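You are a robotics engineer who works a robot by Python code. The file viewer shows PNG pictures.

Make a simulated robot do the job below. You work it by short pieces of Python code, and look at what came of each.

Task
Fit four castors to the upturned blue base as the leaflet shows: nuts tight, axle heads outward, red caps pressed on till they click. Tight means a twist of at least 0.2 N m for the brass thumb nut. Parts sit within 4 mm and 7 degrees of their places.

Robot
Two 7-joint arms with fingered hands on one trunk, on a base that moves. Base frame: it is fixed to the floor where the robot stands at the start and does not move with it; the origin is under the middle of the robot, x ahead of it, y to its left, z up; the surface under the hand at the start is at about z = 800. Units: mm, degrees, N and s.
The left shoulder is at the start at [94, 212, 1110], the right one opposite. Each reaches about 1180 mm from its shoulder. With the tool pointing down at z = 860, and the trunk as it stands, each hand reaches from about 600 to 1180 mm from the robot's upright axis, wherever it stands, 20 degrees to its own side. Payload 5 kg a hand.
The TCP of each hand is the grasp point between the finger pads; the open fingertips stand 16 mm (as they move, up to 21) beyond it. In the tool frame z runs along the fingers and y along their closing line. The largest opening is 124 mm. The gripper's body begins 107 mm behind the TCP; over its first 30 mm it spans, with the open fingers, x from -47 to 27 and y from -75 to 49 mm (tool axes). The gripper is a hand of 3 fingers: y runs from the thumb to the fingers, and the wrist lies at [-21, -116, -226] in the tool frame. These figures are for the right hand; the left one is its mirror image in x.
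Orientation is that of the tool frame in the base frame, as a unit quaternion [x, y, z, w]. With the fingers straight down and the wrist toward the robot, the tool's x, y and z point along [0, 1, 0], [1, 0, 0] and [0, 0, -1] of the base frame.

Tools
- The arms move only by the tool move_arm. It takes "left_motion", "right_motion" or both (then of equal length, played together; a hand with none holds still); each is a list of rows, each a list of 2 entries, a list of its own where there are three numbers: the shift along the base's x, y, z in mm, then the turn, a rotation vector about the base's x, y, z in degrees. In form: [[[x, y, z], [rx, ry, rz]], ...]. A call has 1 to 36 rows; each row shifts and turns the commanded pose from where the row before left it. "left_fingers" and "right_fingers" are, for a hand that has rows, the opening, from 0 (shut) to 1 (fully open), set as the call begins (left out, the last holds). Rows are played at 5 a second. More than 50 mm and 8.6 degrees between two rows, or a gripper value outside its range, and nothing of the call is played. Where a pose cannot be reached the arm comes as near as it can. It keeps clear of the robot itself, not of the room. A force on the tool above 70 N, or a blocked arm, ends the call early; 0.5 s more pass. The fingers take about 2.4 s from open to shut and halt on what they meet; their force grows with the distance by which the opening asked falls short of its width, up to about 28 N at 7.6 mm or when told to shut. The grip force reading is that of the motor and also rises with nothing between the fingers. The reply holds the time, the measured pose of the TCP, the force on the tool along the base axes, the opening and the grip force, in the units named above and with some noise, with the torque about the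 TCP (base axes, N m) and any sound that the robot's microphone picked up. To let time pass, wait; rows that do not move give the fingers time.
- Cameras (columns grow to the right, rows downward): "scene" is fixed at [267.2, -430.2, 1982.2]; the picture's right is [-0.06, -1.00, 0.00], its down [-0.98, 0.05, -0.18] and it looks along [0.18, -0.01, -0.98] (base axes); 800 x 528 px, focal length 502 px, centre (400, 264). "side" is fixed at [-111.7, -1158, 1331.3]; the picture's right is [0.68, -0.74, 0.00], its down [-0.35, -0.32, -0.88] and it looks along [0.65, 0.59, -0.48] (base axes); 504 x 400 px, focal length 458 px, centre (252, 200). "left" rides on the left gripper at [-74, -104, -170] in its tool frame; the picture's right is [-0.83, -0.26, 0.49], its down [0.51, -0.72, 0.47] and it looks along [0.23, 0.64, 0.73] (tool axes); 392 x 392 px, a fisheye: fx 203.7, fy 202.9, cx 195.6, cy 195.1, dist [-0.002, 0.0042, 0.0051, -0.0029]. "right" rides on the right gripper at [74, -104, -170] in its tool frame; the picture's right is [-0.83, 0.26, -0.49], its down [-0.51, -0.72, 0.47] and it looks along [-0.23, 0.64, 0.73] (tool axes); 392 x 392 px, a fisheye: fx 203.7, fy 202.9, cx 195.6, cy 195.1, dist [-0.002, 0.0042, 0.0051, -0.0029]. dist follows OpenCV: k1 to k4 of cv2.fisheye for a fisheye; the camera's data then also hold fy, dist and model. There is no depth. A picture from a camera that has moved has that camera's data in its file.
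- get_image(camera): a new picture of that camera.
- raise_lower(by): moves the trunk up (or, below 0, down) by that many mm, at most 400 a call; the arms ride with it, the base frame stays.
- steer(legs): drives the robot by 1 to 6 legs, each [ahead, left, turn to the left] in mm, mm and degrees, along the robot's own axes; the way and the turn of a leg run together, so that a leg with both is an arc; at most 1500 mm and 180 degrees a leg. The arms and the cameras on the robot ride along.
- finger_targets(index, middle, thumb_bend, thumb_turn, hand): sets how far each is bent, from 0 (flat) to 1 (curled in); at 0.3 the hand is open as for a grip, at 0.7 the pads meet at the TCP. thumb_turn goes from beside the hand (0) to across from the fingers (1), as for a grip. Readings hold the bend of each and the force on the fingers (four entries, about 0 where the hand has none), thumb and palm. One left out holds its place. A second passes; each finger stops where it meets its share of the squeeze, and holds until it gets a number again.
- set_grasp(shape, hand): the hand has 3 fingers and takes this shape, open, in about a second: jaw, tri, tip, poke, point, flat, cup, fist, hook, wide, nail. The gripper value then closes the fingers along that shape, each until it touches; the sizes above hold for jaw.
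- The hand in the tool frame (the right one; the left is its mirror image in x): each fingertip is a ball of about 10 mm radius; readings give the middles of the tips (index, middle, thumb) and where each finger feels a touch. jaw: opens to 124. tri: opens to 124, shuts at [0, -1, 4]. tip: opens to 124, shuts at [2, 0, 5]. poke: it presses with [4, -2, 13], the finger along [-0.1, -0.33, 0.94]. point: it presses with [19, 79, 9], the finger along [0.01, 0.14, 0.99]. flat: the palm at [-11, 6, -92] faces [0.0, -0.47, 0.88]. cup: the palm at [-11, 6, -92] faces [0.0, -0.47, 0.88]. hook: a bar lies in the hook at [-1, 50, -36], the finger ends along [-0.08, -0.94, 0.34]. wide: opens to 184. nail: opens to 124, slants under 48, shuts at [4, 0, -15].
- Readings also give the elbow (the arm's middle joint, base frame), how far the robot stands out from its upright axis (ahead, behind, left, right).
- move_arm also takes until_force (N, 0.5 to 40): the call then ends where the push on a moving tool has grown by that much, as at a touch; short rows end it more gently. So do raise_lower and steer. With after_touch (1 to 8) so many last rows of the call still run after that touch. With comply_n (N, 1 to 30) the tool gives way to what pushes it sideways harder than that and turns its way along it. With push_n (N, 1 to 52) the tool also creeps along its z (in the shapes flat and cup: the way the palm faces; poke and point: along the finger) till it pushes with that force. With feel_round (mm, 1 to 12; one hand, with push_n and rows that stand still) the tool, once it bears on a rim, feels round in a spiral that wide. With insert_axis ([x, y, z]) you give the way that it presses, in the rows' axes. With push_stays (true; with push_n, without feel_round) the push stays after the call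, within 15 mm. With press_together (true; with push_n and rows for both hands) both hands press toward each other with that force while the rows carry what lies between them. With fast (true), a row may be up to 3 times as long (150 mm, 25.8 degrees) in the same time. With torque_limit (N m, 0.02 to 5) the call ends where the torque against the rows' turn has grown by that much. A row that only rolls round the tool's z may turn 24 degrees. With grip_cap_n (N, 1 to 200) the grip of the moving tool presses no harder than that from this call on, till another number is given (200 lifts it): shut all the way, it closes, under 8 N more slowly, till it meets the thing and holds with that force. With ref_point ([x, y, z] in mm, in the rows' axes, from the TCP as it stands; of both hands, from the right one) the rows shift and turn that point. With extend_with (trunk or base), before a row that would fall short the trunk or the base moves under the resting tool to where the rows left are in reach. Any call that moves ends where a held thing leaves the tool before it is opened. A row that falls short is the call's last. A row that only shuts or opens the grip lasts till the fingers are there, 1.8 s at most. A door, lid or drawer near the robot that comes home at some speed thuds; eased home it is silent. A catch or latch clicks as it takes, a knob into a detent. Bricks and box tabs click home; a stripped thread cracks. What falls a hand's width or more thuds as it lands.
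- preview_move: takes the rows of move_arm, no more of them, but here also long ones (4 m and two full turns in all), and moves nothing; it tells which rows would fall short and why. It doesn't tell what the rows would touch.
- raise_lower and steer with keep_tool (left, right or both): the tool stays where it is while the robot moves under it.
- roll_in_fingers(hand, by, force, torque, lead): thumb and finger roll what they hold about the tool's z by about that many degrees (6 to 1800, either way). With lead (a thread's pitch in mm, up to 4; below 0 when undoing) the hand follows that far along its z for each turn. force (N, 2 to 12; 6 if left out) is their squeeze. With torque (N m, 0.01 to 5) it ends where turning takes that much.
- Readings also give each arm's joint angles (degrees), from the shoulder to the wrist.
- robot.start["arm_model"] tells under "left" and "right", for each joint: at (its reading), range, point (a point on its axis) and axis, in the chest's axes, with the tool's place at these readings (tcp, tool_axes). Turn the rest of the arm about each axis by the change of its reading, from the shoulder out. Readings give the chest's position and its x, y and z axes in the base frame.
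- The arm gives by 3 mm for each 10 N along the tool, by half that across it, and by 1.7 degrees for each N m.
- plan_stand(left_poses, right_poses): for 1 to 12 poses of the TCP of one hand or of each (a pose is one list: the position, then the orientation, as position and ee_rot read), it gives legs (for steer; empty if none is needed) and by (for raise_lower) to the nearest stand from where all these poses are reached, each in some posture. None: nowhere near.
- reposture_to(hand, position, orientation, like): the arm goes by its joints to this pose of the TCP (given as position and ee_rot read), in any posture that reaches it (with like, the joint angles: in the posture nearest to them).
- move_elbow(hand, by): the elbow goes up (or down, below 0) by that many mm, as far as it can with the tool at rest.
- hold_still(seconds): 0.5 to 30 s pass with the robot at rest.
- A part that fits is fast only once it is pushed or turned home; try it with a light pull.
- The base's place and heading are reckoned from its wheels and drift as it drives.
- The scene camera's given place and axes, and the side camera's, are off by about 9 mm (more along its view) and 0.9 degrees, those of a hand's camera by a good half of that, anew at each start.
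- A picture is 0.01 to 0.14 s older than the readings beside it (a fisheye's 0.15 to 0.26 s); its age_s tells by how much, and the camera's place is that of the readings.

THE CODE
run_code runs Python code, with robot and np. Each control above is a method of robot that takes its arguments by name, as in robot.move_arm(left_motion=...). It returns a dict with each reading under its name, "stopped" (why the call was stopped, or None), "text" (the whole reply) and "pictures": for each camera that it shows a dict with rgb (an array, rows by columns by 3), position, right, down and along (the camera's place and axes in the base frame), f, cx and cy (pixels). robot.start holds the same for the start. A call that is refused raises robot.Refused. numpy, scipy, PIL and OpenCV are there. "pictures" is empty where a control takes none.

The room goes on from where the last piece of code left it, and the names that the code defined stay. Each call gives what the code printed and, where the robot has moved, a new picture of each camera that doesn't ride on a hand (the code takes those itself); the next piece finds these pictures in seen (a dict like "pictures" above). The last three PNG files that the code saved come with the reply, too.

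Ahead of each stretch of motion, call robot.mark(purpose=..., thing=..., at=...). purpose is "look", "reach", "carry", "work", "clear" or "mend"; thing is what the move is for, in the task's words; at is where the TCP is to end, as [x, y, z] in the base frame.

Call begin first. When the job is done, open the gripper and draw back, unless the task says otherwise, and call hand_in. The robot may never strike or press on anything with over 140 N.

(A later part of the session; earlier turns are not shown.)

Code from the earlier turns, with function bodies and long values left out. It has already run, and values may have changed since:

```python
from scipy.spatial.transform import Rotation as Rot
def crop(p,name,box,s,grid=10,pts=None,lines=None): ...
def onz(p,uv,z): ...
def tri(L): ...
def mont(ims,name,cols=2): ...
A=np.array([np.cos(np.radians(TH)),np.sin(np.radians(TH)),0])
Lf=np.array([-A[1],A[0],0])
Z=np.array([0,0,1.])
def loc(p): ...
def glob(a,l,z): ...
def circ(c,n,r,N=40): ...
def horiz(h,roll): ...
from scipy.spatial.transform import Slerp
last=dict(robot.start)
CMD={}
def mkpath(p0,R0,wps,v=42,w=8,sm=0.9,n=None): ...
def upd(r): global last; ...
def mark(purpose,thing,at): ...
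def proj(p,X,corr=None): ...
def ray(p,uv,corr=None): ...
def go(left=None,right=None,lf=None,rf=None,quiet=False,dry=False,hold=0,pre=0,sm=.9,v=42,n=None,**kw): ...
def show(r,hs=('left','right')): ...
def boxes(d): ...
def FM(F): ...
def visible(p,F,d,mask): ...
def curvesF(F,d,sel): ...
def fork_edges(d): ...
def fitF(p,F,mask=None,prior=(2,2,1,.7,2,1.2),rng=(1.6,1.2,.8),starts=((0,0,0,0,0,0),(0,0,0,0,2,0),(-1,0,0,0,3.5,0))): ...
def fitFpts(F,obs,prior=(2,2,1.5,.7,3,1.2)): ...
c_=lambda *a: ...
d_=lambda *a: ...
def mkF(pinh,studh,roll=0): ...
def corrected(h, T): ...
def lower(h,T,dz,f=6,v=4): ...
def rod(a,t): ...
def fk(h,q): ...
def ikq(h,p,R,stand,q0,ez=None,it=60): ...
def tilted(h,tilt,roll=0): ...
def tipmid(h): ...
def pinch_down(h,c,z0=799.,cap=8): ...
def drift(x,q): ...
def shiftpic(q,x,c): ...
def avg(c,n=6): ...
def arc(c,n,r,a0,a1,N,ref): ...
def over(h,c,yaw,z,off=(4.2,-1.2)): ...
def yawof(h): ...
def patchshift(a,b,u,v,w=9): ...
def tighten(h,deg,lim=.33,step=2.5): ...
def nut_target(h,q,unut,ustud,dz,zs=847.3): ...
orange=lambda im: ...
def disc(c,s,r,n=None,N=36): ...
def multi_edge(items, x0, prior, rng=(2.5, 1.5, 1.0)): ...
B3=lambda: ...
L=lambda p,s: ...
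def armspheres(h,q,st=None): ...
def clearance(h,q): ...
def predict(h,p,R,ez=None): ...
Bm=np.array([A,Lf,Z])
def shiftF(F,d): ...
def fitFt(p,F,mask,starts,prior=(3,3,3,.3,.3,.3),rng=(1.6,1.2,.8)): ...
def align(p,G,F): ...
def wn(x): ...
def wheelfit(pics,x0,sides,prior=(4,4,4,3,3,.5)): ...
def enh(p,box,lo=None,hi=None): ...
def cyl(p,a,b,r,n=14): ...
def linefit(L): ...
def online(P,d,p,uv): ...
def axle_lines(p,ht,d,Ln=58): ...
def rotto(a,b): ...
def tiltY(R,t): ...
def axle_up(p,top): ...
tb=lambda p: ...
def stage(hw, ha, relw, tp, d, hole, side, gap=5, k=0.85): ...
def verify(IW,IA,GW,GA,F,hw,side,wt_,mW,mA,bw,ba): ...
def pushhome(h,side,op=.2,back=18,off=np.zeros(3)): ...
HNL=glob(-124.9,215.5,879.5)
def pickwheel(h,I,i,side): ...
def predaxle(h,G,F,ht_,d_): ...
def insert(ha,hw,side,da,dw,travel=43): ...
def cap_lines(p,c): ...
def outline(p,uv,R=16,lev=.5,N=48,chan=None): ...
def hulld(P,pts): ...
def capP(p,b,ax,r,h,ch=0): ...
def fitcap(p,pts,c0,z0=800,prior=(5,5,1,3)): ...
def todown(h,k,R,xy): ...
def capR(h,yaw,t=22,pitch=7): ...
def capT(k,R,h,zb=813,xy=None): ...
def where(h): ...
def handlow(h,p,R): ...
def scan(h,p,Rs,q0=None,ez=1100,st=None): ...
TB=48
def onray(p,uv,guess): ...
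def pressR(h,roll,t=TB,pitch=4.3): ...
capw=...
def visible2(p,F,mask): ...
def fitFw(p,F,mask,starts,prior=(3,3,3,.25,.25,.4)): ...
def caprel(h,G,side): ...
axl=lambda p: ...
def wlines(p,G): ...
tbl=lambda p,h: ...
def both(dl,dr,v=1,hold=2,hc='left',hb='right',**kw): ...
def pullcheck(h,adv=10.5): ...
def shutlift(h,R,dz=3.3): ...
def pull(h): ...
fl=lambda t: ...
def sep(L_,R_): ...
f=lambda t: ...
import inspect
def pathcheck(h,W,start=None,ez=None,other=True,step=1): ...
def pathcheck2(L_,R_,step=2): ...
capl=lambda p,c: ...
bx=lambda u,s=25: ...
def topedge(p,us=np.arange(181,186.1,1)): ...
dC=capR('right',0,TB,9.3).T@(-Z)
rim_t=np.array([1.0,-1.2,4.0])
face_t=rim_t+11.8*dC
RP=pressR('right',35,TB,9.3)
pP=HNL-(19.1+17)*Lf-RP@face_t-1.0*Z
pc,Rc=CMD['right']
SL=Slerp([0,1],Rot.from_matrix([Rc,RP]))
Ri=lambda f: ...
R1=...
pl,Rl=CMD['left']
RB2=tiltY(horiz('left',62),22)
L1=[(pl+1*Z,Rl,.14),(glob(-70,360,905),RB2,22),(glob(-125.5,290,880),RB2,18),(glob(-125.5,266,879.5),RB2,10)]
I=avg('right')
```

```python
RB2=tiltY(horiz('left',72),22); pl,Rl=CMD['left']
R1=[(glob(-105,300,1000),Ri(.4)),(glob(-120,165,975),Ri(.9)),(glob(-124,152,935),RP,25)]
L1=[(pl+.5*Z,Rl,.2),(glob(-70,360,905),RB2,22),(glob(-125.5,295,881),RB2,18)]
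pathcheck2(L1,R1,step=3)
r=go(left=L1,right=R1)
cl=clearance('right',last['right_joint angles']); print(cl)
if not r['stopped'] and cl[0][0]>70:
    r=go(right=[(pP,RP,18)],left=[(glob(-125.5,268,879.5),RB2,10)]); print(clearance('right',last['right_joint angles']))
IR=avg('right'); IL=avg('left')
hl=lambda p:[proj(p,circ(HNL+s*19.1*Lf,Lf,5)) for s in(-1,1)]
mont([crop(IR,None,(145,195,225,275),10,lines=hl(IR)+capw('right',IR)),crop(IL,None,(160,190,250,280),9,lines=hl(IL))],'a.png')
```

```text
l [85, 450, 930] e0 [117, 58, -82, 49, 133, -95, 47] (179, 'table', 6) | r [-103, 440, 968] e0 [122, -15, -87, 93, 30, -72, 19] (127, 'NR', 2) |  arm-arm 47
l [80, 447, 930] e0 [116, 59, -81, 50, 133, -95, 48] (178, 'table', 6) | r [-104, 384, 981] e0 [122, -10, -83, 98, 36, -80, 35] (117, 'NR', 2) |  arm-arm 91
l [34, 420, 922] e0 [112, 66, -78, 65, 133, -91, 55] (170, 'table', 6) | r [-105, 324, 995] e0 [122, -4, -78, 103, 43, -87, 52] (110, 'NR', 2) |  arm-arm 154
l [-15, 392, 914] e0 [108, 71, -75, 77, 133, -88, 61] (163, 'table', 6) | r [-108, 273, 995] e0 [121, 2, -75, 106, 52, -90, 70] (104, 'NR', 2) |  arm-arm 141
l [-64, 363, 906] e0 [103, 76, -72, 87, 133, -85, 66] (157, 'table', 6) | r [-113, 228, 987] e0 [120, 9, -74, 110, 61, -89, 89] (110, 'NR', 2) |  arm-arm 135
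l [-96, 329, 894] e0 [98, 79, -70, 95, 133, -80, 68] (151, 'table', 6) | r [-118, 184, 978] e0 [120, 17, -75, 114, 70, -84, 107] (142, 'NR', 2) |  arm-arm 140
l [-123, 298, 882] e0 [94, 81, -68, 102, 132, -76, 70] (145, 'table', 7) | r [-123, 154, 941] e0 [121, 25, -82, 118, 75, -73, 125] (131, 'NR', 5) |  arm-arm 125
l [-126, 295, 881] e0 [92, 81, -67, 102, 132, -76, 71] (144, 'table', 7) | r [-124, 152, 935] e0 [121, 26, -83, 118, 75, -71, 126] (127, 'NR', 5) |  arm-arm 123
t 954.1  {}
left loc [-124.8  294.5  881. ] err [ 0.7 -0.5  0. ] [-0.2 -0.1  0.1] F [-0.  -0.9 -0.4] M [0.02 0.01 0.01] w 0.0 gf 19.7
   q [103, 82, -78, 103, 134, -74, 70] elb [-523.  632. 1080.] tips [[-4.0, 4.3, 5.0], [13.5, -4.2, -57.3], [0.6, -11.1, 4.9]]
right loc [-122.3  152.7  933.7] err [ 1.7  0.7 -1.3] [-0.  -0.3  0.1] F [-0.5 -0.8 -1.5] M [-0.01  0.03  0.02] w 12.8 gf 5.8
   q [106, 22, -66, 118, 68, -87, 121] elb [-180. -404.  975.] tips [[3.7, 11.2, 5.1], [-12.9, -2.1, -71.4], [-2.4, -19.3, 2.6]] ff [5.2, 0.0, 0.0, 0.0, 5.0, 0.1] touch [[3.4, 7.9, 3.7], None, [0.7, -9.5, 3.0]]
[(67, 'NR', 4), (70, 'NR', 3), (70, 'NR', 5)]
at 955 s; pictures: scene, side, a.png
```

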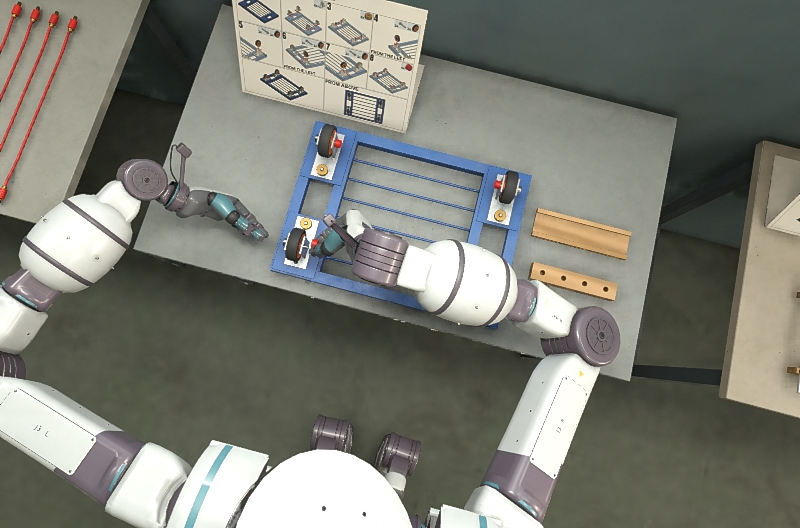

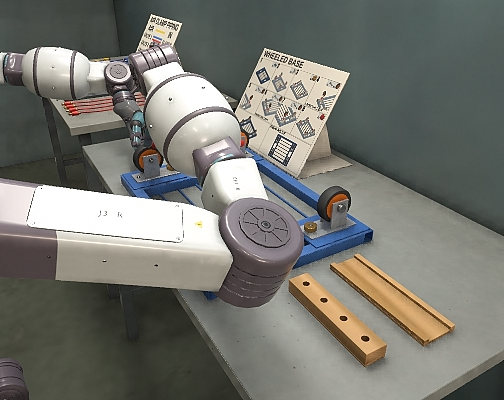

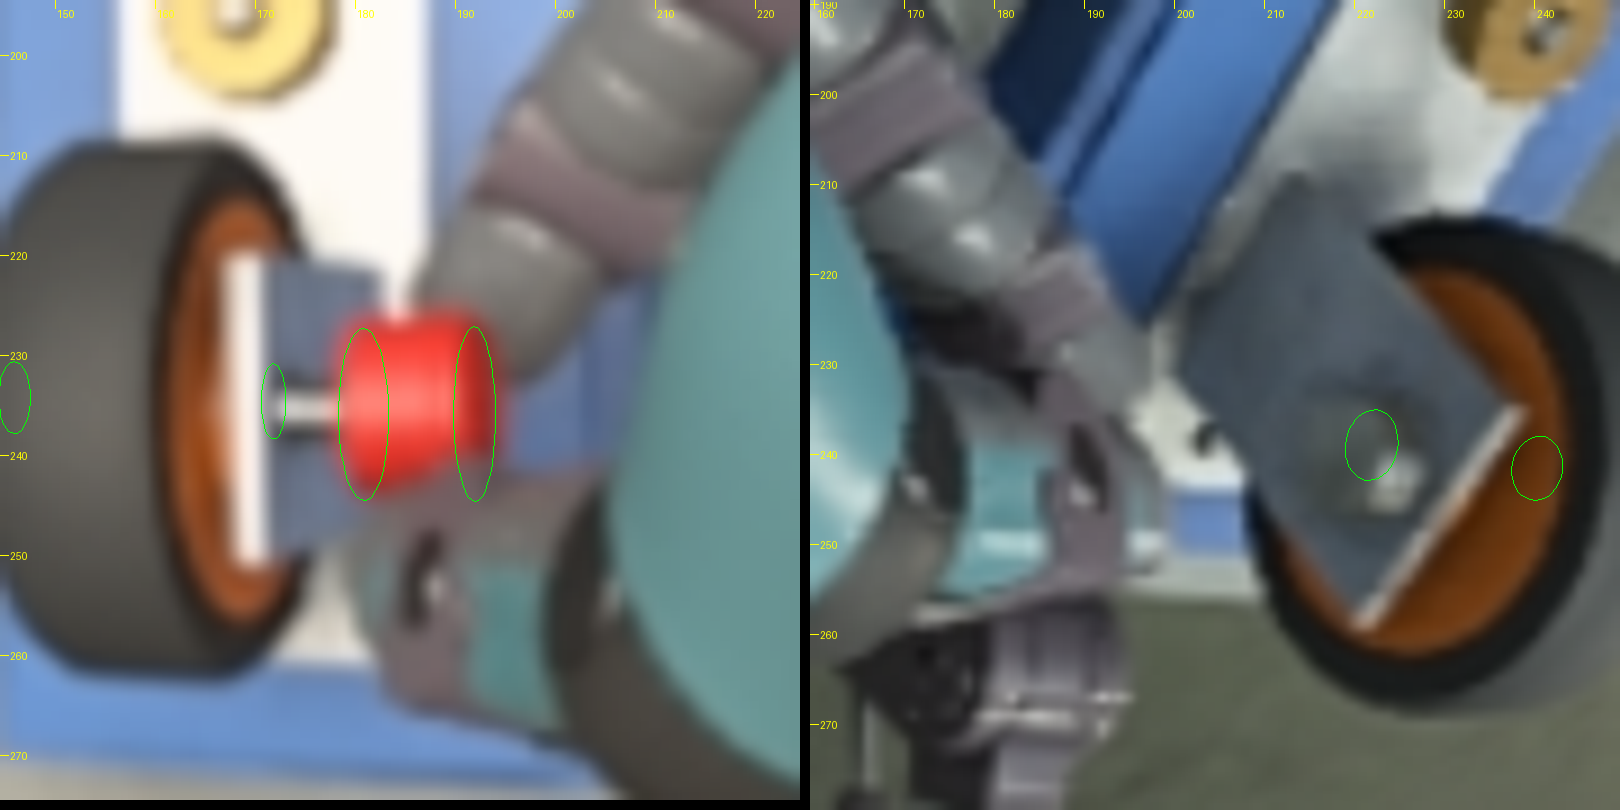

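```python
mark('carry','last red cap',pP)
r=upd(robot.move_elbow(hand='right',by=130.)); show(r,('right',))
r=go(right=[(pP,RP,18)],left=[(glob(-125.5,268,879.5),RB2,10)]); print(clearance('right',last['right_joint angles']))
IR=avg('right'); IL=avg('left')
mont([crop(IR,None,(145,195,225,275),10,lines=hl(IR)+capw('right',IR)),crop(IL,None,(160,190,250,280),9,lines=hl(IL))],'a.png')
```

```text
t 956.6  {}
right loc [-122.7  152.6  933.8] err [ 1.3  0.6 -1.2] [-0.  -0.3  0.1] F [-0.7 -0.3  0. ] M [-0.01 -0.    0.  ] w 3.1 gf 0.0
   q [123, 26, -84, 118, 76, -70, 126] elb [-170. -432. 1100.] tips [[2.9, 9.8, 5.4], [-13.2, -4.7, -63.0], [-1.0, -14.7, 4.1]]
t 957.4 STOP stopped in row 1 (right hand): the held thing left the tool; the commanded pose is now the measured one {}
left loc [-124.7  294.6  881.2] err [0. 0. 0.] [0. 0. 0.] F [ 0.7 -0.1 -0.2] M [ 0.03 -0.   -0.03] w 0.0 gf 20.3
   q [103, 82, -78, 102, 134, -74, 70] elb [-517.  631. 1080.] tips [[-4.0, 4.3, 5.0], [13.5, -4.2, -57.3], [0.6, -11.1, 4.9]]
right loc [-124.   151.1  933.4] err [0. 0. 0.] [0. 0. 0.] F [-0.4 -0.3 -0.1] M [ 0.   -0.01 -0.02] w 0.0 gf 14.5
   q [123, 26, -84, 118, 76, -70, 126] elb [-170. -432. 1100.] tips [[4.5, 4.9, 4.7], [-13.6, -4.8, -61.2], [0.4, -8.9, 3.1]]
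[(130, 'NR', 6), (131, 'NR', 5), (148, 'NR', 4)]
at 958 s; pictures: scene, side, a.png
```

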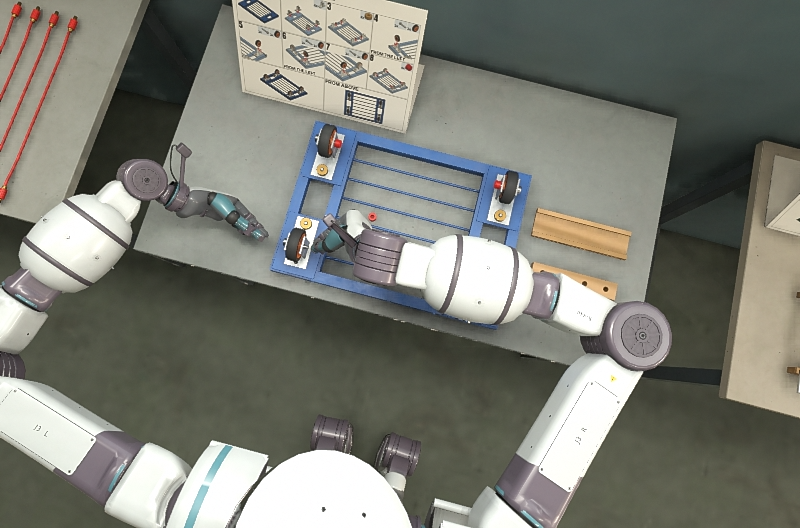

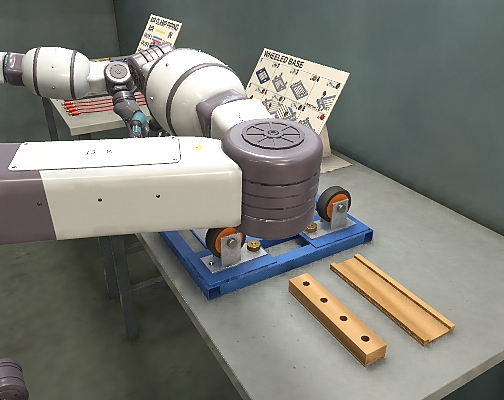

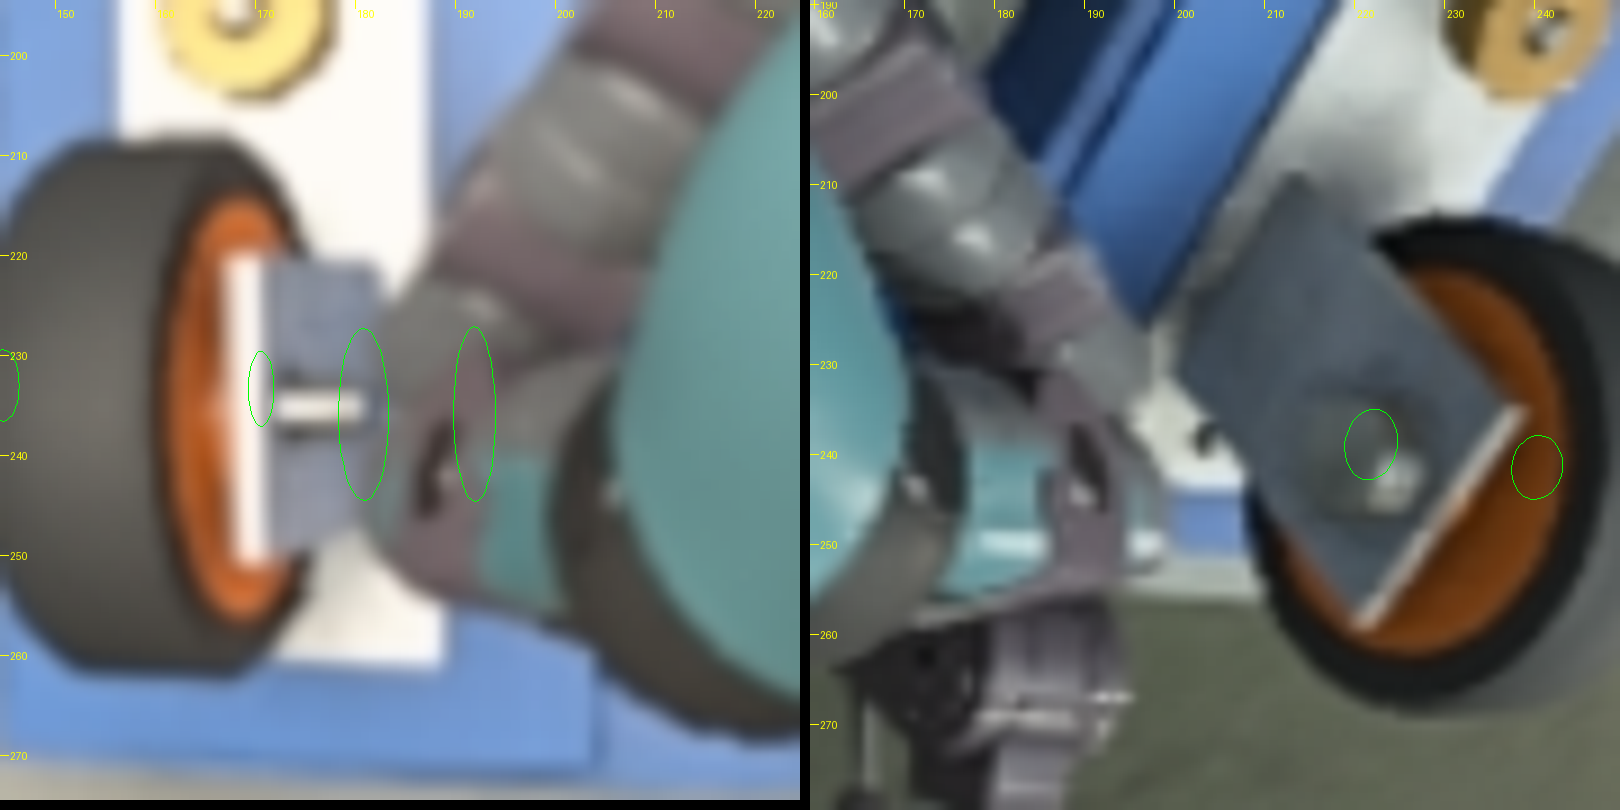

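```python
import time
time.sleep(1.5)
S=avg('scene'); SD=avg('side'); IR=avg('right'); IL=avg('left')
crop(S,None,(330,170,430,260),10).save('a.png')
mont([crop(IR,None,(0,0,392,392),2),crop(IL,None,(0,0,392,392),2)],'b.png')
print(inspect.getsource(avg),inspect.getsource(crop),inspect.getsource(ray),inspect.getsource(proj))
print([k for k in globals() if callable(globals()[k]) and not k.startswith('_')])
```

```text
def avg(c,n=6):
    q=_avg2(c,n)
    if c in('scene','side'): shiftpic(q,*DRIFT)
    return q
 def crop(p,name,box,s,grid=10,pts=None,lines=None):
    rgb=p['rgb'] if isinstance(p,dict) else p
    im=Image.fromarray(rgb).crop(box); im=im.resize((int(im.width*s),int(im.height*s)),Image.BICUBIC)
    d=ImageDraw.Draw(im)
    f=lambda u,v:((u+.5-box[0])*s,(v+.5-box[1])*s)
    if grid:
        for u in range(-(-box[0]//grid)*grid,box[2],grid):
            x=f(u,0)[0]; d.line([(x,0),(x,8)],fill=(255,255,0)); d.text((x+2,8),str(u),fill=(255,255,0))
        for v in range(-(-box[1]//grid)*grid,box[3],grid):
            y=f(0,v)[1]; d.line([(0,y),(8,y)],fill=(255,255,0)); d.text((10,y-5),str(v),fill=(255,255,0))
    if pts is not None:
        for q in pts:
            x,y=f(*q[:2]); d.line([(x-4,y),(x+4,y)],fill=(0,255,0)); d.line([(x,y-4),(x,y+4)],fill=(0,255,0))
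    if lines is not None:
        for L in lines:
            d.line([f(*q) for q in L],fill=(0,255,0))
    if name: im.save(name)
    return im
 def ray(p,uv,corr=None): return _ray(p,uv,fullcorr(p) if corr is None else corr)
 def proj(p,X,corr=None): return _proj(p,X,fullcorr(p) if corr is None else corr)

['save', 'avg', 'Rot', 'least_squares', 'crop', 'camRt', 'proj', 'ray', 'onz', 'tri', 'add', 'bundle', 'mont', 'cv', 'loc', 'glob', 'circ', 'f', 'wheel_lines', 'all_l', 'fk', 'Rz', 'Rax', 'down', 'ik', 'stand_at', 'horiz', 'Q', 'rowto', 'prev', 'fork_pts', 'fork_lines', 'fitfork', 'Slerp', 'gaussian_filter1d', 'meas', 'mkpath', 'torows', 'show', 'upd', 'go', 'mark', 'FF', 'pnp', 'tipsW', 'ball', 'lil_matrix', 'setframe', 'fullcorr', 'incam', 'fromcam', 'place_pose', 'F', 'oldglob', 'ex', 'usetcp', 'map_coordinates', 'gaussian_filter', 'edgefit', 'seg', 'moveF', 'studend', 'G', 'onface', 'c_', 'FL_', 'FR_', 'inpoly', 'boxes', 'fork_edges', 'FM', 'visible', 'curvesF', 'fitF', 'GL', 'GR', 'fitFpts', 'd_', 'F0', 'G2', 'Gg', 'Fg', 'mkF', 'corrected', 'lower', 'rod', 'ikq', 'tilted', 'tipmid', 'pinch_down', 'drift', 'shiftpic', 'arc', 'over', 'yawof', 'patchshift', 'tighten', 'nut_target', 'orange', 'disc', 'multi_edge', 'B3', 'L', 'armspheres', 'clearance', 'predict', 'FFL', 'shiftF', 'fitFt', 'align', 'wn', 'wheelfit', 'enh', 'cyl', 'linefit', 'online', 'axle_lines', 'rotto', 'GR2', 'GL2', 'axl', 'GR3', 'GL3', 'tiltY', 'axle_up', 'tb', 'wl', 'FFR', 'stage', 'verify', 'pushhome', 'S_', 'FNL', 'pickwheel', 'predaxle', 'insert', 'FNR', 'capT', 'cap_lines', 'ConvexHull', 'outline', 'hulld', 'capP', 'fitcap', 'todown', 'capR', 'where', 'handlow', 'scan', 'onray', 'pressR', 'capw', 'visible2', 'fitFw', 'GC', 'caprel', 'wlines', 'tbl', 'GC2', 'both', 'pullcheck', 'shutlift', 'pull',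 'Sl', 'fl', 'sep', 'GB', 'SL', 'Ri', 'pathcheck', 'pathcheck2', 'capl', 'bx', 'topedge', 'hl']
at 966 s; pictures: a.png, b.png
```

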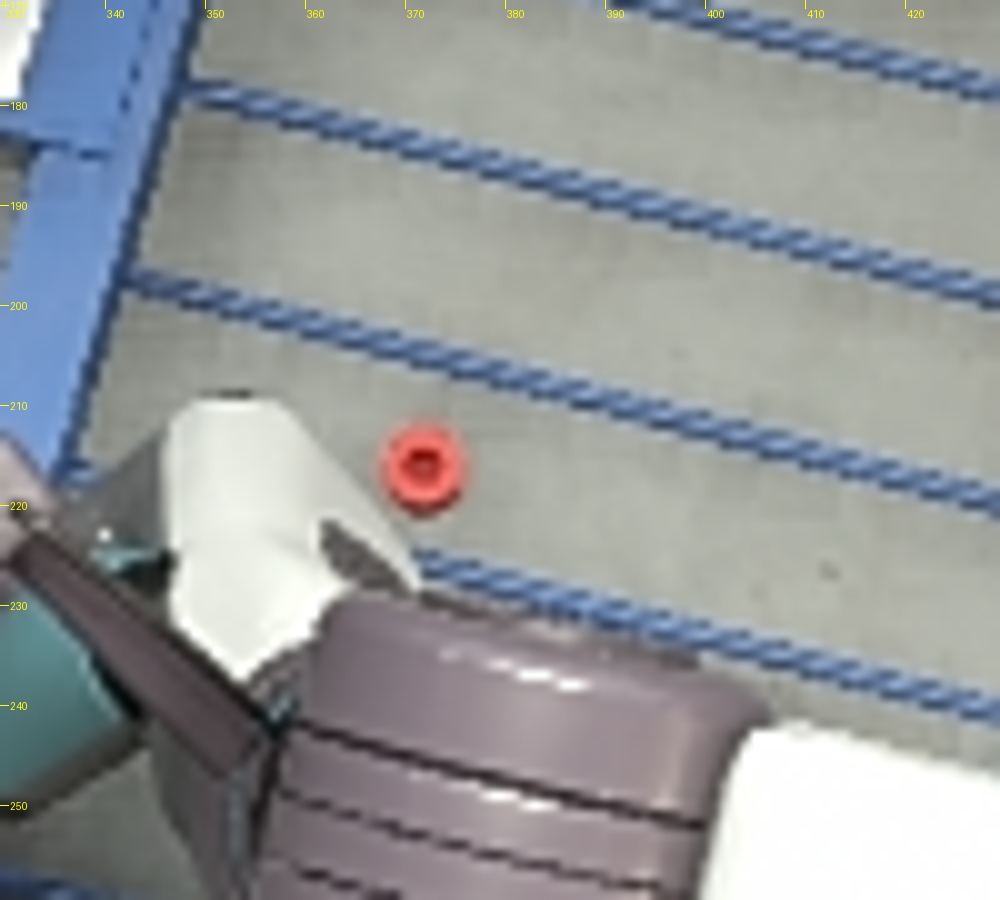

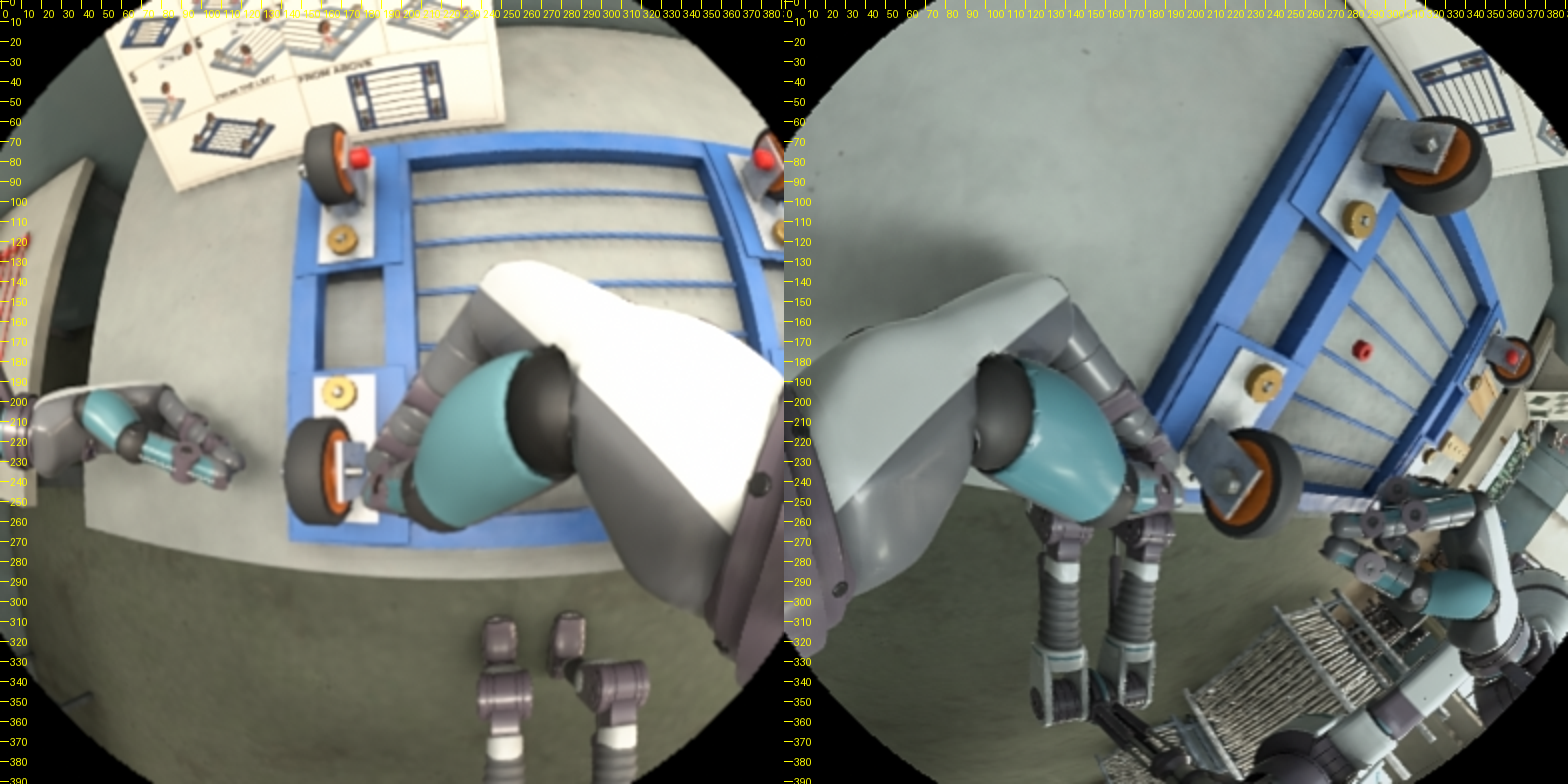

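```python
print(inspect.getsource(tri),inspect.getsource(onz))
a1=crop(IL,None,(262,140,322,200),14); a2=crop(IR,None,(195,70,275,190),7)
mont([a1,a2],'a.png')
print(loc(onz(S,(371.8,215.9),813)))
for uv in [(347.8,178.3),(341.5,197.3),(336.5,216.5),(400,191),(400,213.3),(400,233.5)]: print(uv,loc(onz(S,uv,803)).round(1))
```

```text
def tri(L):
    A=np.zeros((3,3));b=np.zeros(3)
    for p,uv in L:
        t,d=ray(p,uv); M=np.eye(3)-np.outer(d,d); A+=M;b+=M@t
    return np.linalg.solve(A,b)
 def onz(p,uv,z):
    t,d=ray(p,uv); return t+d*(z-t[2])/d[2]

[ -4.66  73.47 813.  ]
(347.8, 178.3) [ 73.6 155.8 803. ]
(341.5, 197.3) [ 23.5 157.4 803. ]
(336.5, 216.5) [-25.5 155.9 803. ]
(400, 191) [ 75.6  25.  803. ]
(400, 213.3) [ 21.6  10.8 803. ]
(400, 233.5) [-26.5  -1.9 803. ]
at 966 s; pictures: a.png
```

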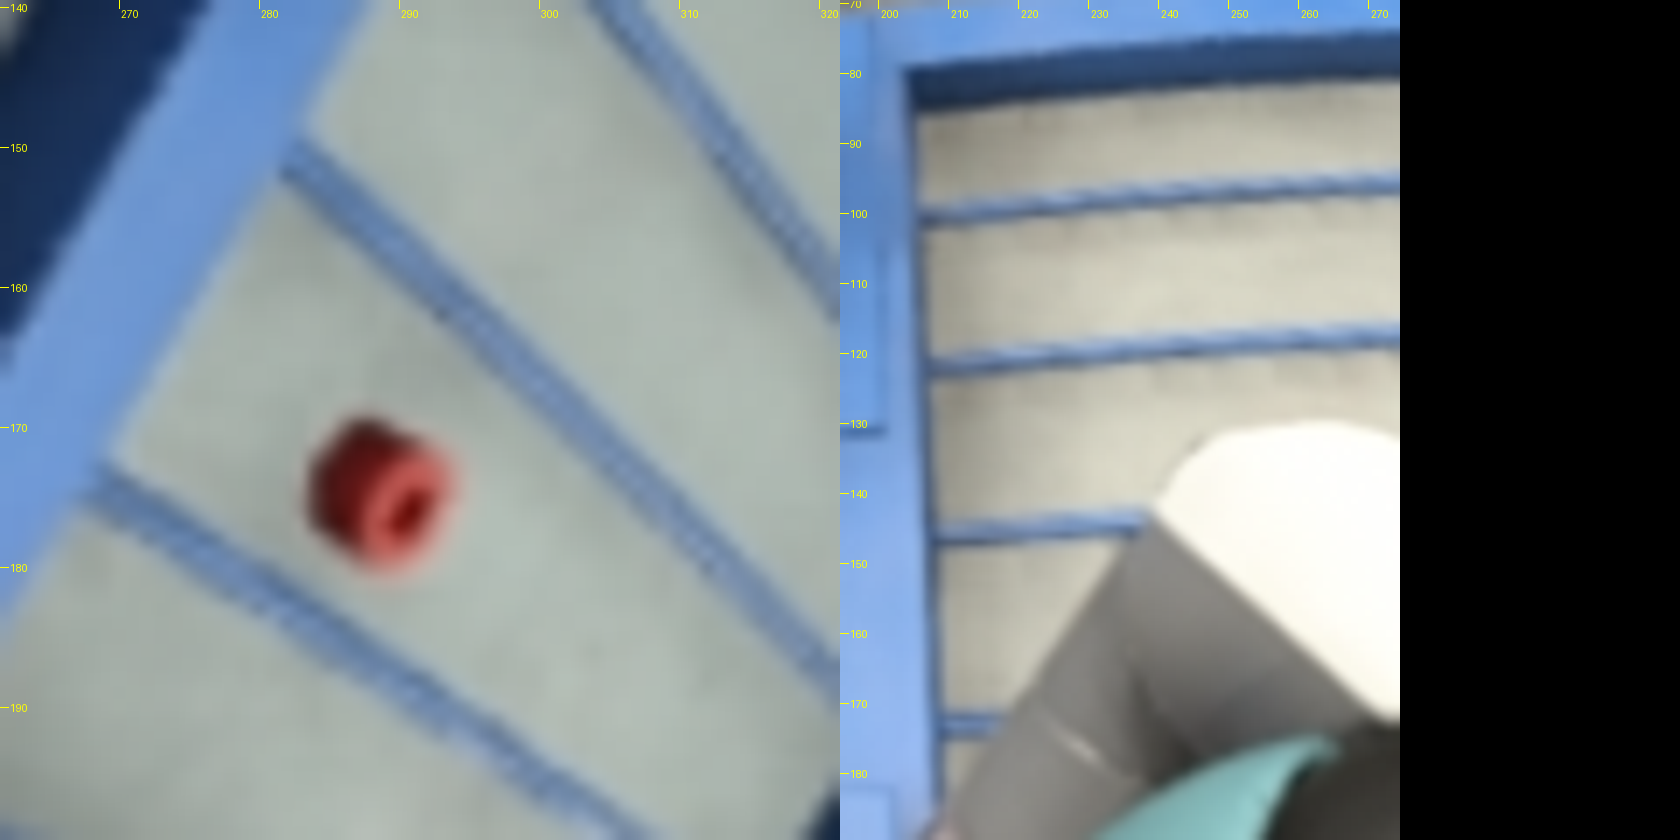

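```python
def ona(p,uv,a):
    t,d=ray(p,uv); k=(a-loc(t)[0])/(d@A); return loc(t+k*d).round(1)
print('R',ona(IR,(210,100.2),125),ona(IR,(260,96.3),125),ona(IR,(210,121.5),75),ona(IR,(260,117.6),75),ona(IR,(212,145.8),25))
print('L',ona(IL,(283,151),25),ona(IL,(310,175.5),25),ona(IL,(270,174.8),-25),ona(IL,(300,195),-25),ona(IL,(306,142),75))
cf=tri([(S,(371.8,215.9)),(IL,(290.4,176.0))]); print(loc(cf), loc(onz(IL,(290.4,176.0),813.5)))
rods=lambda p,z:[proj(p,np.array([glob(a,l,z) for l in np.linspace(-150,150,30)])) for a in(-125,-75,-25,25,75,125)]
mont([crop(IL,None,(245,120,345,240),7,lines=rods(IL,804)+capl(IL,cf-12*Z)),crop(IR,None,(195,70,375,190),5,lines=rods(IR,804))],'a.png')
```

```text
R [125.  146.8 800.4] [125.   48.2 800. ] [ 75.  149.1 800.9] [ 75.   55.9 801.2] [ 25.  147.8 800.1]
L [ 25.  116.3 798.4] [ 25.  -12.9 806.6] [-25.    1.8 716.2] [ -25.  -235.7  700.6] [ 75.   57.3 795.2]
[ -5.25  73.43 813.59] [ -5.67  73.48 813.5 ]
at 966 s; pictures: a.png
```

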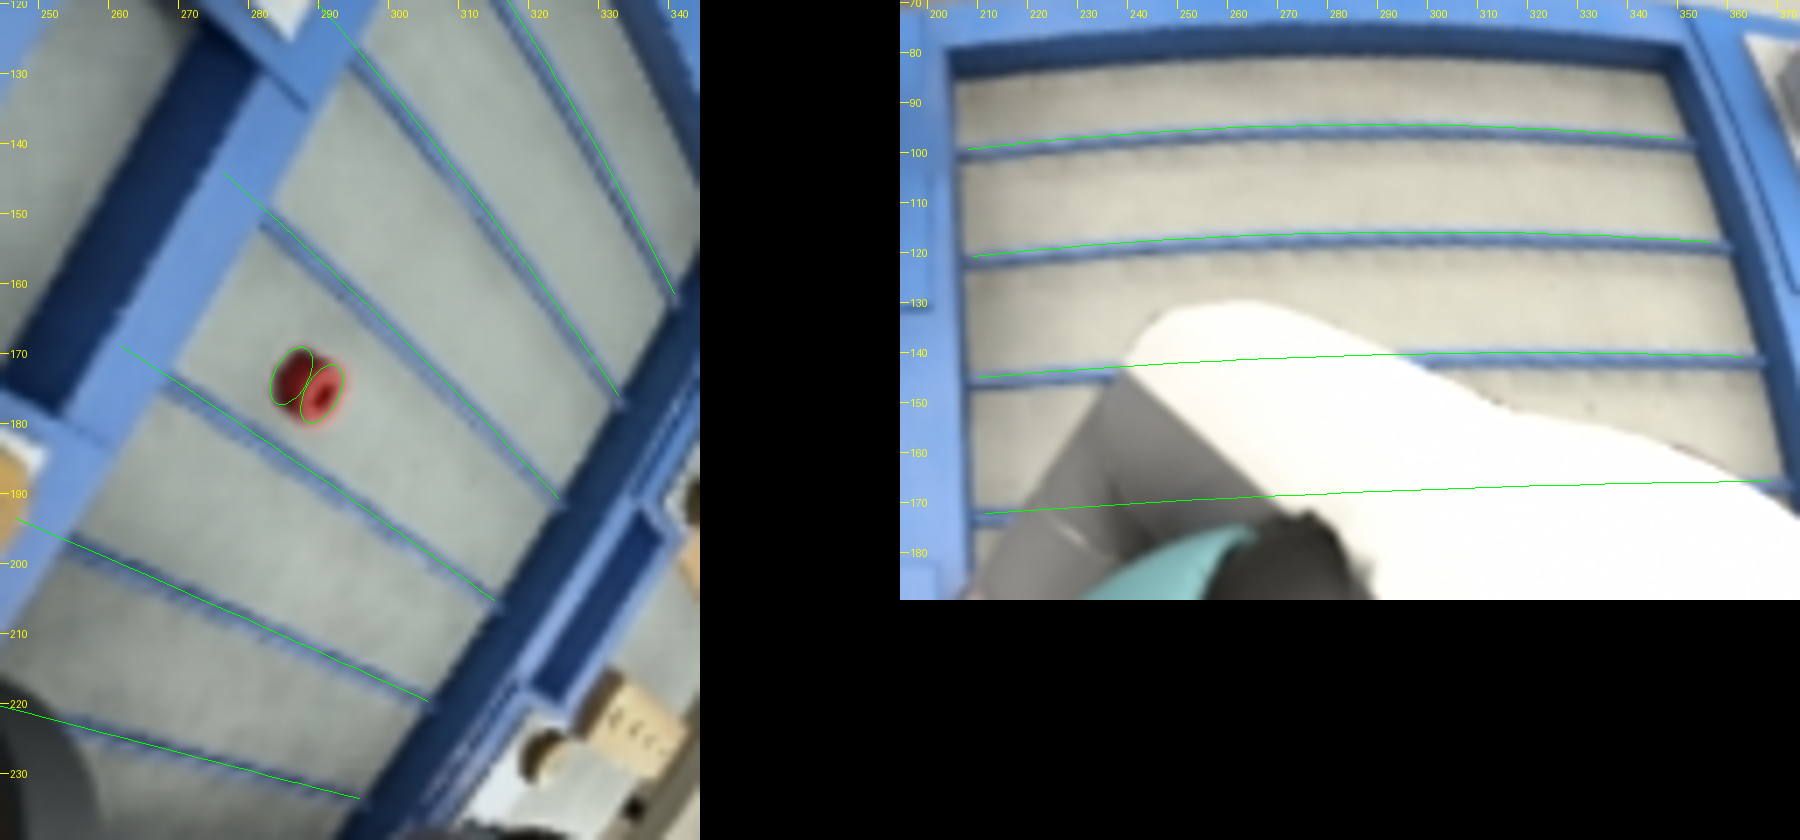

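```python
cF=cf.copy()
for yaw in (70,80,90,100,110):
  for t in (-48,-42,0,42):
    R_=capR('right',yaw,t,5); p_=cF-R_@np.array([1.2,-1,3.8])-1.5*Z
    s=f"yaw {yaw} t {t} wrist {loc(p_+R_@np.array([-21,-116,-226])).round()} cam {loc(p_+R_@np.array([74,-104,-170])).round()} low {handlow('right',p_,R_)}"
    print(s)
    for ez in (970,1100): print('      ',predict('right',p_,R_,ez=ez))
```

```text
yaw 70 t -48 wrist [ 126. -109.  939.] cam [ 30. -64. 973.] low (18, 'mid')
       (0, [106.0, 24.0, -79.0, 74.0, 132.0, -66.0, -21.0], [-188.0, -420.0, 968.0], [(-6, 'FR', 7), (-6, 'FR', 8), (-1, 'NR', 5)])
       (0, [114.0, 24.0, -94.0, 74.0, 146.0, -60.0, -28.0], [-174.0, -423.0, 1024.0], [(-1, 'FR', 8), (0, 'FR', 7), (21, 'FR', 6)])
yaw 70 t -42 wrist [ 111. -105.  957.] cam [ 13. -59. 980.] low (22, 'mid')
       (0, [105.0, 25.0, -78.0, 78.0, 125.0, -63.0, -19.0], [-191.0, -429.0, 969.0], [(-1, 'NR', 5), (10, 'FR', 7), (10, 'FR', 8)])
       (0, [117.0, 26.0, -97.0, 78.0, 144.0, -55.0, -29.0], [-173.0, -432.0, 1049.0], [(18, 'FR', 8), (22, 'FR', 7), (34, 'NR', 5)])
yaw 70 t 0 wrist [ -30.  -61. 1031.] cam [-114.  -12.  976.] low (43, 'mid')
       (0, [105.0, 29.0, -74.0, 104.0, 73.0, -57.0, 1.0], [-205.0, -463.0, 970.0], [(11, 'NR', 6), (13, 'NR', 5), (26, 'NR', 7)])
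       (0, [124.0, 30.0, -99.0, 104.0, 83.0, -39.0, 6.0], [-185.0, -470.0, 1100.0], [(63, 'NR', 6), (65, 'NR', 7), (78, 'NR', 5)])
yaw 70 t 42 wrist [-179.   -2.  987.] cam [-203.   29.  883.] low (42, 'mid')
       (0, [106.0, 27.0, -87.0, 120.0, 20.0, -68.0, 18.0], [-197.0, -445.0, 970.0], [(-10, 'NR', 6), (-5, 'NR', 5), (16, 'NR', 7)])
       (0, [125.0, 25.0, -106.0, 120.0, 21.0, -62.0, 37.0], [-168.0, -431.0, 1100.0], [(39, 'NR', 6), (49, 'NR', 7), (55, 'NR', 5)])
yaw 80 t -48 wrist [156. -83. 939.] cam [ 54. -56. 973.] low (18, 'mid')
       (0, [106.0, 19.0, -78.0, 66.0, 132.0, -77.0, -28.0], [-174.0, -378.0, 967.0], [(-24, 'FR', 7), (-6, 'FR', 6), (7, 'NR', 4)])
       (0, [114.0, 19.0, -92.0, 66.0, 146.0, -72.0, -34.0], [-162.0, -382.0, 1019.0], [(-15, 'FR', 7), (2, 'FR', 6), (20, 'FR', 8)])
yaw 80 t -42 wrist [140. -82. 957.] cam [ 35. -54. 980.] low (22, 'mid')
       (0, [106.0, 20.0, -77.0, 71.0, 127.0, -74.0, -27.0], [-177.0, -391.0, 968.0], [(-8, 'FR', 7), (9, 'FR', 6), (11, 'NR', 5)])
       (0, [116.0, 21.0, -95.0, 71.0, 144.0, -66.0, -35.0], [-162.0, -395.0, 1040.0], [(6, 'FR', 7), (22, 'FR', 6), (30, 'FR', 8)])
yaw 80 t 0 wrist [  -7.  -63. 1031.] cam [-97. -30. 976.] low (43, 'mid')
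       (0, [105.0, 28.0, -74.0, 100.0, 83.0, -58.0, -14.0], [-202.0, -456.0, 970.0], [(11, 'NR', 6), (13, 'NR', 5), (28, 'NR', 7)])
       (0, [124.0, 30.0, -99.0, 100.0, 97.0, -40.0, -14.0], [-182.0, -463.0, 1100.0], [(64, 'NR', 6), (67, 'NR', 7), (78, 'NR', 5)])
yaw 80 t 42 wrist [-163.  -31.  987.] cam [-192.   -5.  883.] low (42, 'mid')
       (0, [105.0, 31.0, -85.0, 120.0, 25.0, -58.0, 8.0], [-210.0, -471.0, 970.0], [(-12, 'NR', 6), (-5, 'NR', 5), (1, 'NR', 7)])
       (0, [125.0, 29.0, -106.0, 120.0, 22.0, -50.0, 29.0], [-180.0, -459.0, 1100.0], [(37, 'NR', 6), (38, 'NR', 7), (55, 'NR', 5)])
yaw 90 t -48 wrist [180. -53. 939.] cam [ 75. -44. 973.] low (18, 'mid')
       (0, [106.0, 13.0, -76.0, 58.0, 131.0, -88.0, -34.0], [-164.0, -330.0, 967.0], [(-17, 'FR', 6), (-10, 'FR', 7), (2, 'NR', 3)])
       (0, [114.0, 14.0, -92.0, 58.0, 145.0, -83.0, -40.0], [-152.0, -335.0, 1017.0], [(-8, 'FR', 6), (-3, 'FR', 7), (24, 'FR', 5)])
yaw 90 t -42 wrist [165. -55. 957.] cam [ 57. -45. 980.] low (22, 'mid')
       (0, [106.0, 15.0, -75.0, 63.0, 127.0, -85.0, -34.0], [-167.0, -348.0, 968.0], [(-5, 'FR', 6), (-4, 'FR', 7), (8, 'NR', 4)])
       (0, [116.0, 16.0, -94.0, 63.0, 144.0, -77.0, -42.0], [-152.0, -354.0, 1036.0], [(9, 'FR', 7), (10, 'FR', 6), (42, 'FR', 5)])
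yaw 90 t 0 wrist [  17.  -61. 1031.] cam [-78. -44. 976.] low (43, 'mid')
       (0, [105.0, 27.0, -73.0, 96.0, 92.0, -61.0, -28.0], [-197.0, -444.0, 970.0], [(12, 'NR', 5), (14, 'NR', 6), (35, 'NR', 7)])
       (0, [124.0, 28.0, -99.0, 96.0, 109.0, -43.0, -32.0], [-177.0, -453.0, 1099.0], [(66, 'NR', 6), (72, 'NR', 7), (77, 'NR', 5)])
yaw 90 t 42 wrist [-143.  -57.  987.] cam [-176.  -36.  883.] low (42, 'mid')
       (0, [105.0, 34.0, -84.0, 119.0, 34.0, -48.0, -5.0], [-222.0, -493.0, 970.0], [(-14, 'NR', 6), (-5, 'NR', 7), (0, 'NR', 5)])
       (0, [125.0, 32.0, -106.0, 119.0, 27.0, -39.0, 18.0], [-192.0, -482.0, 1100.0], [(34, 'NR', 7), (37, 'NR', 6), (57, 'NR', 5)])
yaw 100 t -48 wrist [200. -19. 939.] cam [ 94. -28. 973.] low (18, 'mid')
       (0, [111.0, 7.0, -85.0, 49.0, 137.0, -96.0, -44.0], [-151.0, -284.0, 998.0], [(4, 'FR', 6), (17, 'FR', 5), (18, 'NR', 3)])
       (0, [114.0, 7.0, -93.0, 49.0, 145.0, -94.0, -46.0], [-146.0, -284.0, 1021.0], [(9, 'FR', 6), (22, 'FR', 5), (30, 'FR', 7)])
yaw 100 t -42 wrist [185. -23. 957.] cam [ 77. -32. 980.] low (22, 'mid')
       (0, [109.0, 10.0, -79.0, 55.0, 130.0, -93.0, -43.0], [-155.0, -306.0, 987.0], [(5, 'FR', 6), (12, 'NR', 3), (22, 'FR', 5)])
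       (0, [116.0, 10.0, -94.0, 55.0, 143.0, -88.0, -48.0], [-145.0, -308.0, 1035.0], [(16, 'FR', 6), (31, 'FR', 7), (35, 'FR', 5)])
yaw 100 t 0 wrist [  40.  -55. 1031.] cam [-57. -55. 976.] low (43, 'mid')
       (0, [105.0, 25.0, -72.0, 92.0, 98.0, -66.0, -41.0], [-190.0, -428.0, 970.0], [(12, 'NR', 5), (18, 'NR', 6), (40, 'NR', 4)])
       (0, [124.0, 26.0, -98.0, 92.0, 119.0, -49.0, -48.0], [-171.0, -438.0, 1099.0], [(69, 'NR', 6), (77, 'NR', 5), (80, 'NR', 7)])
yaw 100 t 42 wrist [-118.  -79.  987.] cam [-154.  -64.  883.] low (42, 'mid')
       (0, [104.0, 36.0, -82.0, 117.0, 48.0, -40.0, -22.0], [-230.0, -507.0, 970.0], [(-14, 'NR', 6), (-5, 'NR', 7), (8, 'NR', 5)])
       (0, [125.0, 34.0, -106.0, 117.0, 38.0, -28.0, 2.0], [-201.0, -499.0, 1101.0], [(34, 'NR', 7), (38, 'NR', 6), (50, 'NR', 8)])
yaw 110 t -48 wrist [212.  18. 939.] cam [111.  -9. 973.] low (18, 'mid')
       (0, [114.0, 1.0, -91.0, 39.0, 141.0, -105.0, -53.0], [-147.0, -229.0, 1017.0], [(28, 'NR', 2), (33, 'NR', 3), (33, 'leaflet', 9)])
       (0, [115.0, 1.0, -97.0, 39.0, 145.0, -104.0, -54.0], [-145.0, -228.0, 1028.0], [(33, 'leaflet', 9), (39, 'NR', 2), (43, 'NR', 3)])
yaw 110 t -42 wrist [199.  11. 957.] cam [ 94. -16. 980.] low (22, 'mid')
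       (0, [114.0, 5.0, -89.0, 47.0, 136.0, -100.0, -53.0], [-146.0, -261.0, 1018.0], [(31, 'NR', 2), (36, 'FR', 6), (38, 'NR', 3)])
       (0, [117.0, 5.0, -97.0, 47.0, 144.0, -97.0, -56.0], [-141.0, -260.0, 1042.0], [(41, 'FR', 6), (48, 'FR', 5), (54, 'NR', 2)])
yaw 110 t 0 wrist [  62.  -45. 1031.] cam [-33. -62. 976.] low (43, 'mid')
       (0, [105.0, 23.0, -72.0, 87.0, 104.0, -72.0, -52.0], [-183.0, -409.0, 970.0], [(16, 'NR', 5), (25, 'NR', 6), (32, 'NR', 4)])
       (0, [124.0, 24.0, -98.0, 87.0, 126.0, -55.0, -60.0], [-164.0, -420.0, 1098.0], [(75, 'NR', 6), (80, 'NR', 5), (90, 'NR', 7)])
yaw 110 t 42 wrist [-90. -96. 987.] cam [-128.  -88.  883.] low (42, 'mid')
       (0, [104.0, 36.0, -81.0, 113.0, 67.0, -36.0, -45.0], [-235.0, -514.0, 970.0], [(-12, 'NR', 6), (-5, 'NR', 7), (15, 'NR', 5)])
       (0, [126.0, 35.0, -107.0, 113.0, 62.0, -19.0, -27.0], [-205.0, -506.0, 1107.0], [(36, 'NR', 7), (41, 'NR', 6), (45, 'NR', 8)])
at 966 s; pictures: none, as the robot has not moved
```

```python
print(last['trunk travel left (down, up)']); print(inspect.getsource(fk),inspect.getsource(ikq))
print(robot.preview_move(right_motion=[[[0,0,-50],[0,0,0]]])['text'])
st=(np.array(last['chest position']),np.array(last['chest axes']).T)
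def fkw(h,q):
    o=fk(h,q); return st[0]+st[1]@o[0], st[1]@o[1], o[2]@st[1].T+st[0]
def jac(h,q):
    p,R,_=fkw(h,q); J=np.zeros((6,7))
    for i in range(7):
        d=np.array(q,float); d[i]+=.01; p2,R2,_=fkw(h,d); J[:3,i]=(p2-p)/.01; J[3:,i]=np.degrees(Rot.from_matrix(R2@R.T).as_rotvec())/.01
    return J,p,R
def simq(h,q,path,W=np.ones(7)):
    q=np.array(q,float); out=[]
    for pt,Rt in path:
        for it in range(4):
            J,p,R=jac(h,q); e=np.r_[pt-p,np.degrees(Rot.from_matrix(Rt@R.T).as_rotvec())]
            q=q+(np.linalg.pinv(J/W)@e)/W*(.5 if it==0 else 1)
        out.append(q.copy())
    return out
TR=[([131,-9,-97,102,32,-67,30],[108,-16,-92,89,16,-69,17]),([106,-16,-91,89,14,-68,16],[121,-15,-87,93,28,-72,17]),([121,-15,-87,93,28,-72,17],[106,22,-66,118,68,-87,121]),([122,14,-90,74,92,-58,88],[131,-9,-97,102,32,-67,30])]
for q0,q1 in TR:
    p0,R0,_=fkw('right',q0); p1,R1_,e1=fkw('right',q1)
    qs=simq('right',q0,mkpath(p0,R0,[(p1,R1_)],sm=0)); print(q1,round(e1[3][2]),'->',qs[-1].round().tolist(),round(fkw('right',qs[-1])[2][3][2]))
```

```text
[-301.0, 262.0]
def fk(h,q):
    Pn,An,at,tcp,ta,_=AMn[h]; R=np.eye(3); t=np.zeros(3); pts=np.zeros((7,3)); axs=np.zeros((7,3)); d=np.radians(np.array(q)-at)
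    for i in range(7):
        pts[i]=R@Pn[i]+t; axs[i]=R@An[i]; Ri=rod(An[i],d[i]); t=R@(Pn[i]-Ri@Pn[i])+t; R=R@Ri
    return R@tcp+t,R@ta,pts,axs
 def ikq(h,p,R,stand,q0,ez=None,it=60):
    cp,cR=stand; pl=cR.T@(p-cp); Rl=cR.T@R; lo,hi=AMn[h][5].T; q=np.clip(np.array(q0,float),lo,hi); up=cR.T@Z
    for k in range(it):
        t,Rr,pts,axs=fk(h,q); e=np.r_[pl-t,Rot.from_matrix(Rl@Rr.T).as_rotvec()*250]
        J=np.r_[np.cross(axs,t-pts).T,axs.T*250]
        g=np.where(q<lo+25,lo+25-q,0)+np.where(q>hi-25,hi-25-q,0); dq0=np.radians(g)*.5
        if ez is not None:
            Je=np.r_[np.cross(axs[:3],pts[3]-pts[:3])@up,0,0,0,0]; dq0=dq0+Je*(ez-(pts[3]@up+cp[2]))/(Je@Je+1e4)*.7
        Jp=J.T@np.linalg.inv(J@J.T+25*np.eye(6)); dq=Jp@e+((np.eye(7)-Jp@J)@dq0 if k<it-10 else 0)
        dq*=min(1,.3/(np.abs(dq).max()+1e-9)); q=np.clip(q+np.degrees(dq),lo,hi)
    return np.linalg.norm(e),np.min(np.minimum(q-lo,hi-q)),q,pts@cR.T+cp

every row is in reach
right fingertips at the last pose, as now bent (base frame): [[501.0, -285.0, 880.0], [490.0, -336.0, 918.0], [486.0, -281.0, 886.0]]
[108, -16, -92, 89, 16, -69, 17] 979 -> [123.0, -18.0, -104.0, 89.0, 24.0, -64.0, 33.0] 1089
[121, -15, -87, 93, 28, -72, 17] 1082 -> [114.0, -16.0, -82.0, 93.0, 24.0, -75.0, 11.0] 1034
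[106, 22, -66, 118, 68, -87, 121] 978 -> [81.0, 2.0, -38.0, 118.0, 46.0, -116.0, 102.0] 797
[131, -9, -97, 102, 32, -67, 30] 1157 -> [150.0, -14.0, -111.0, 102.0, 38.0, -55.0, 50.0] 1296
at 968 s; pictures: scene, side
```

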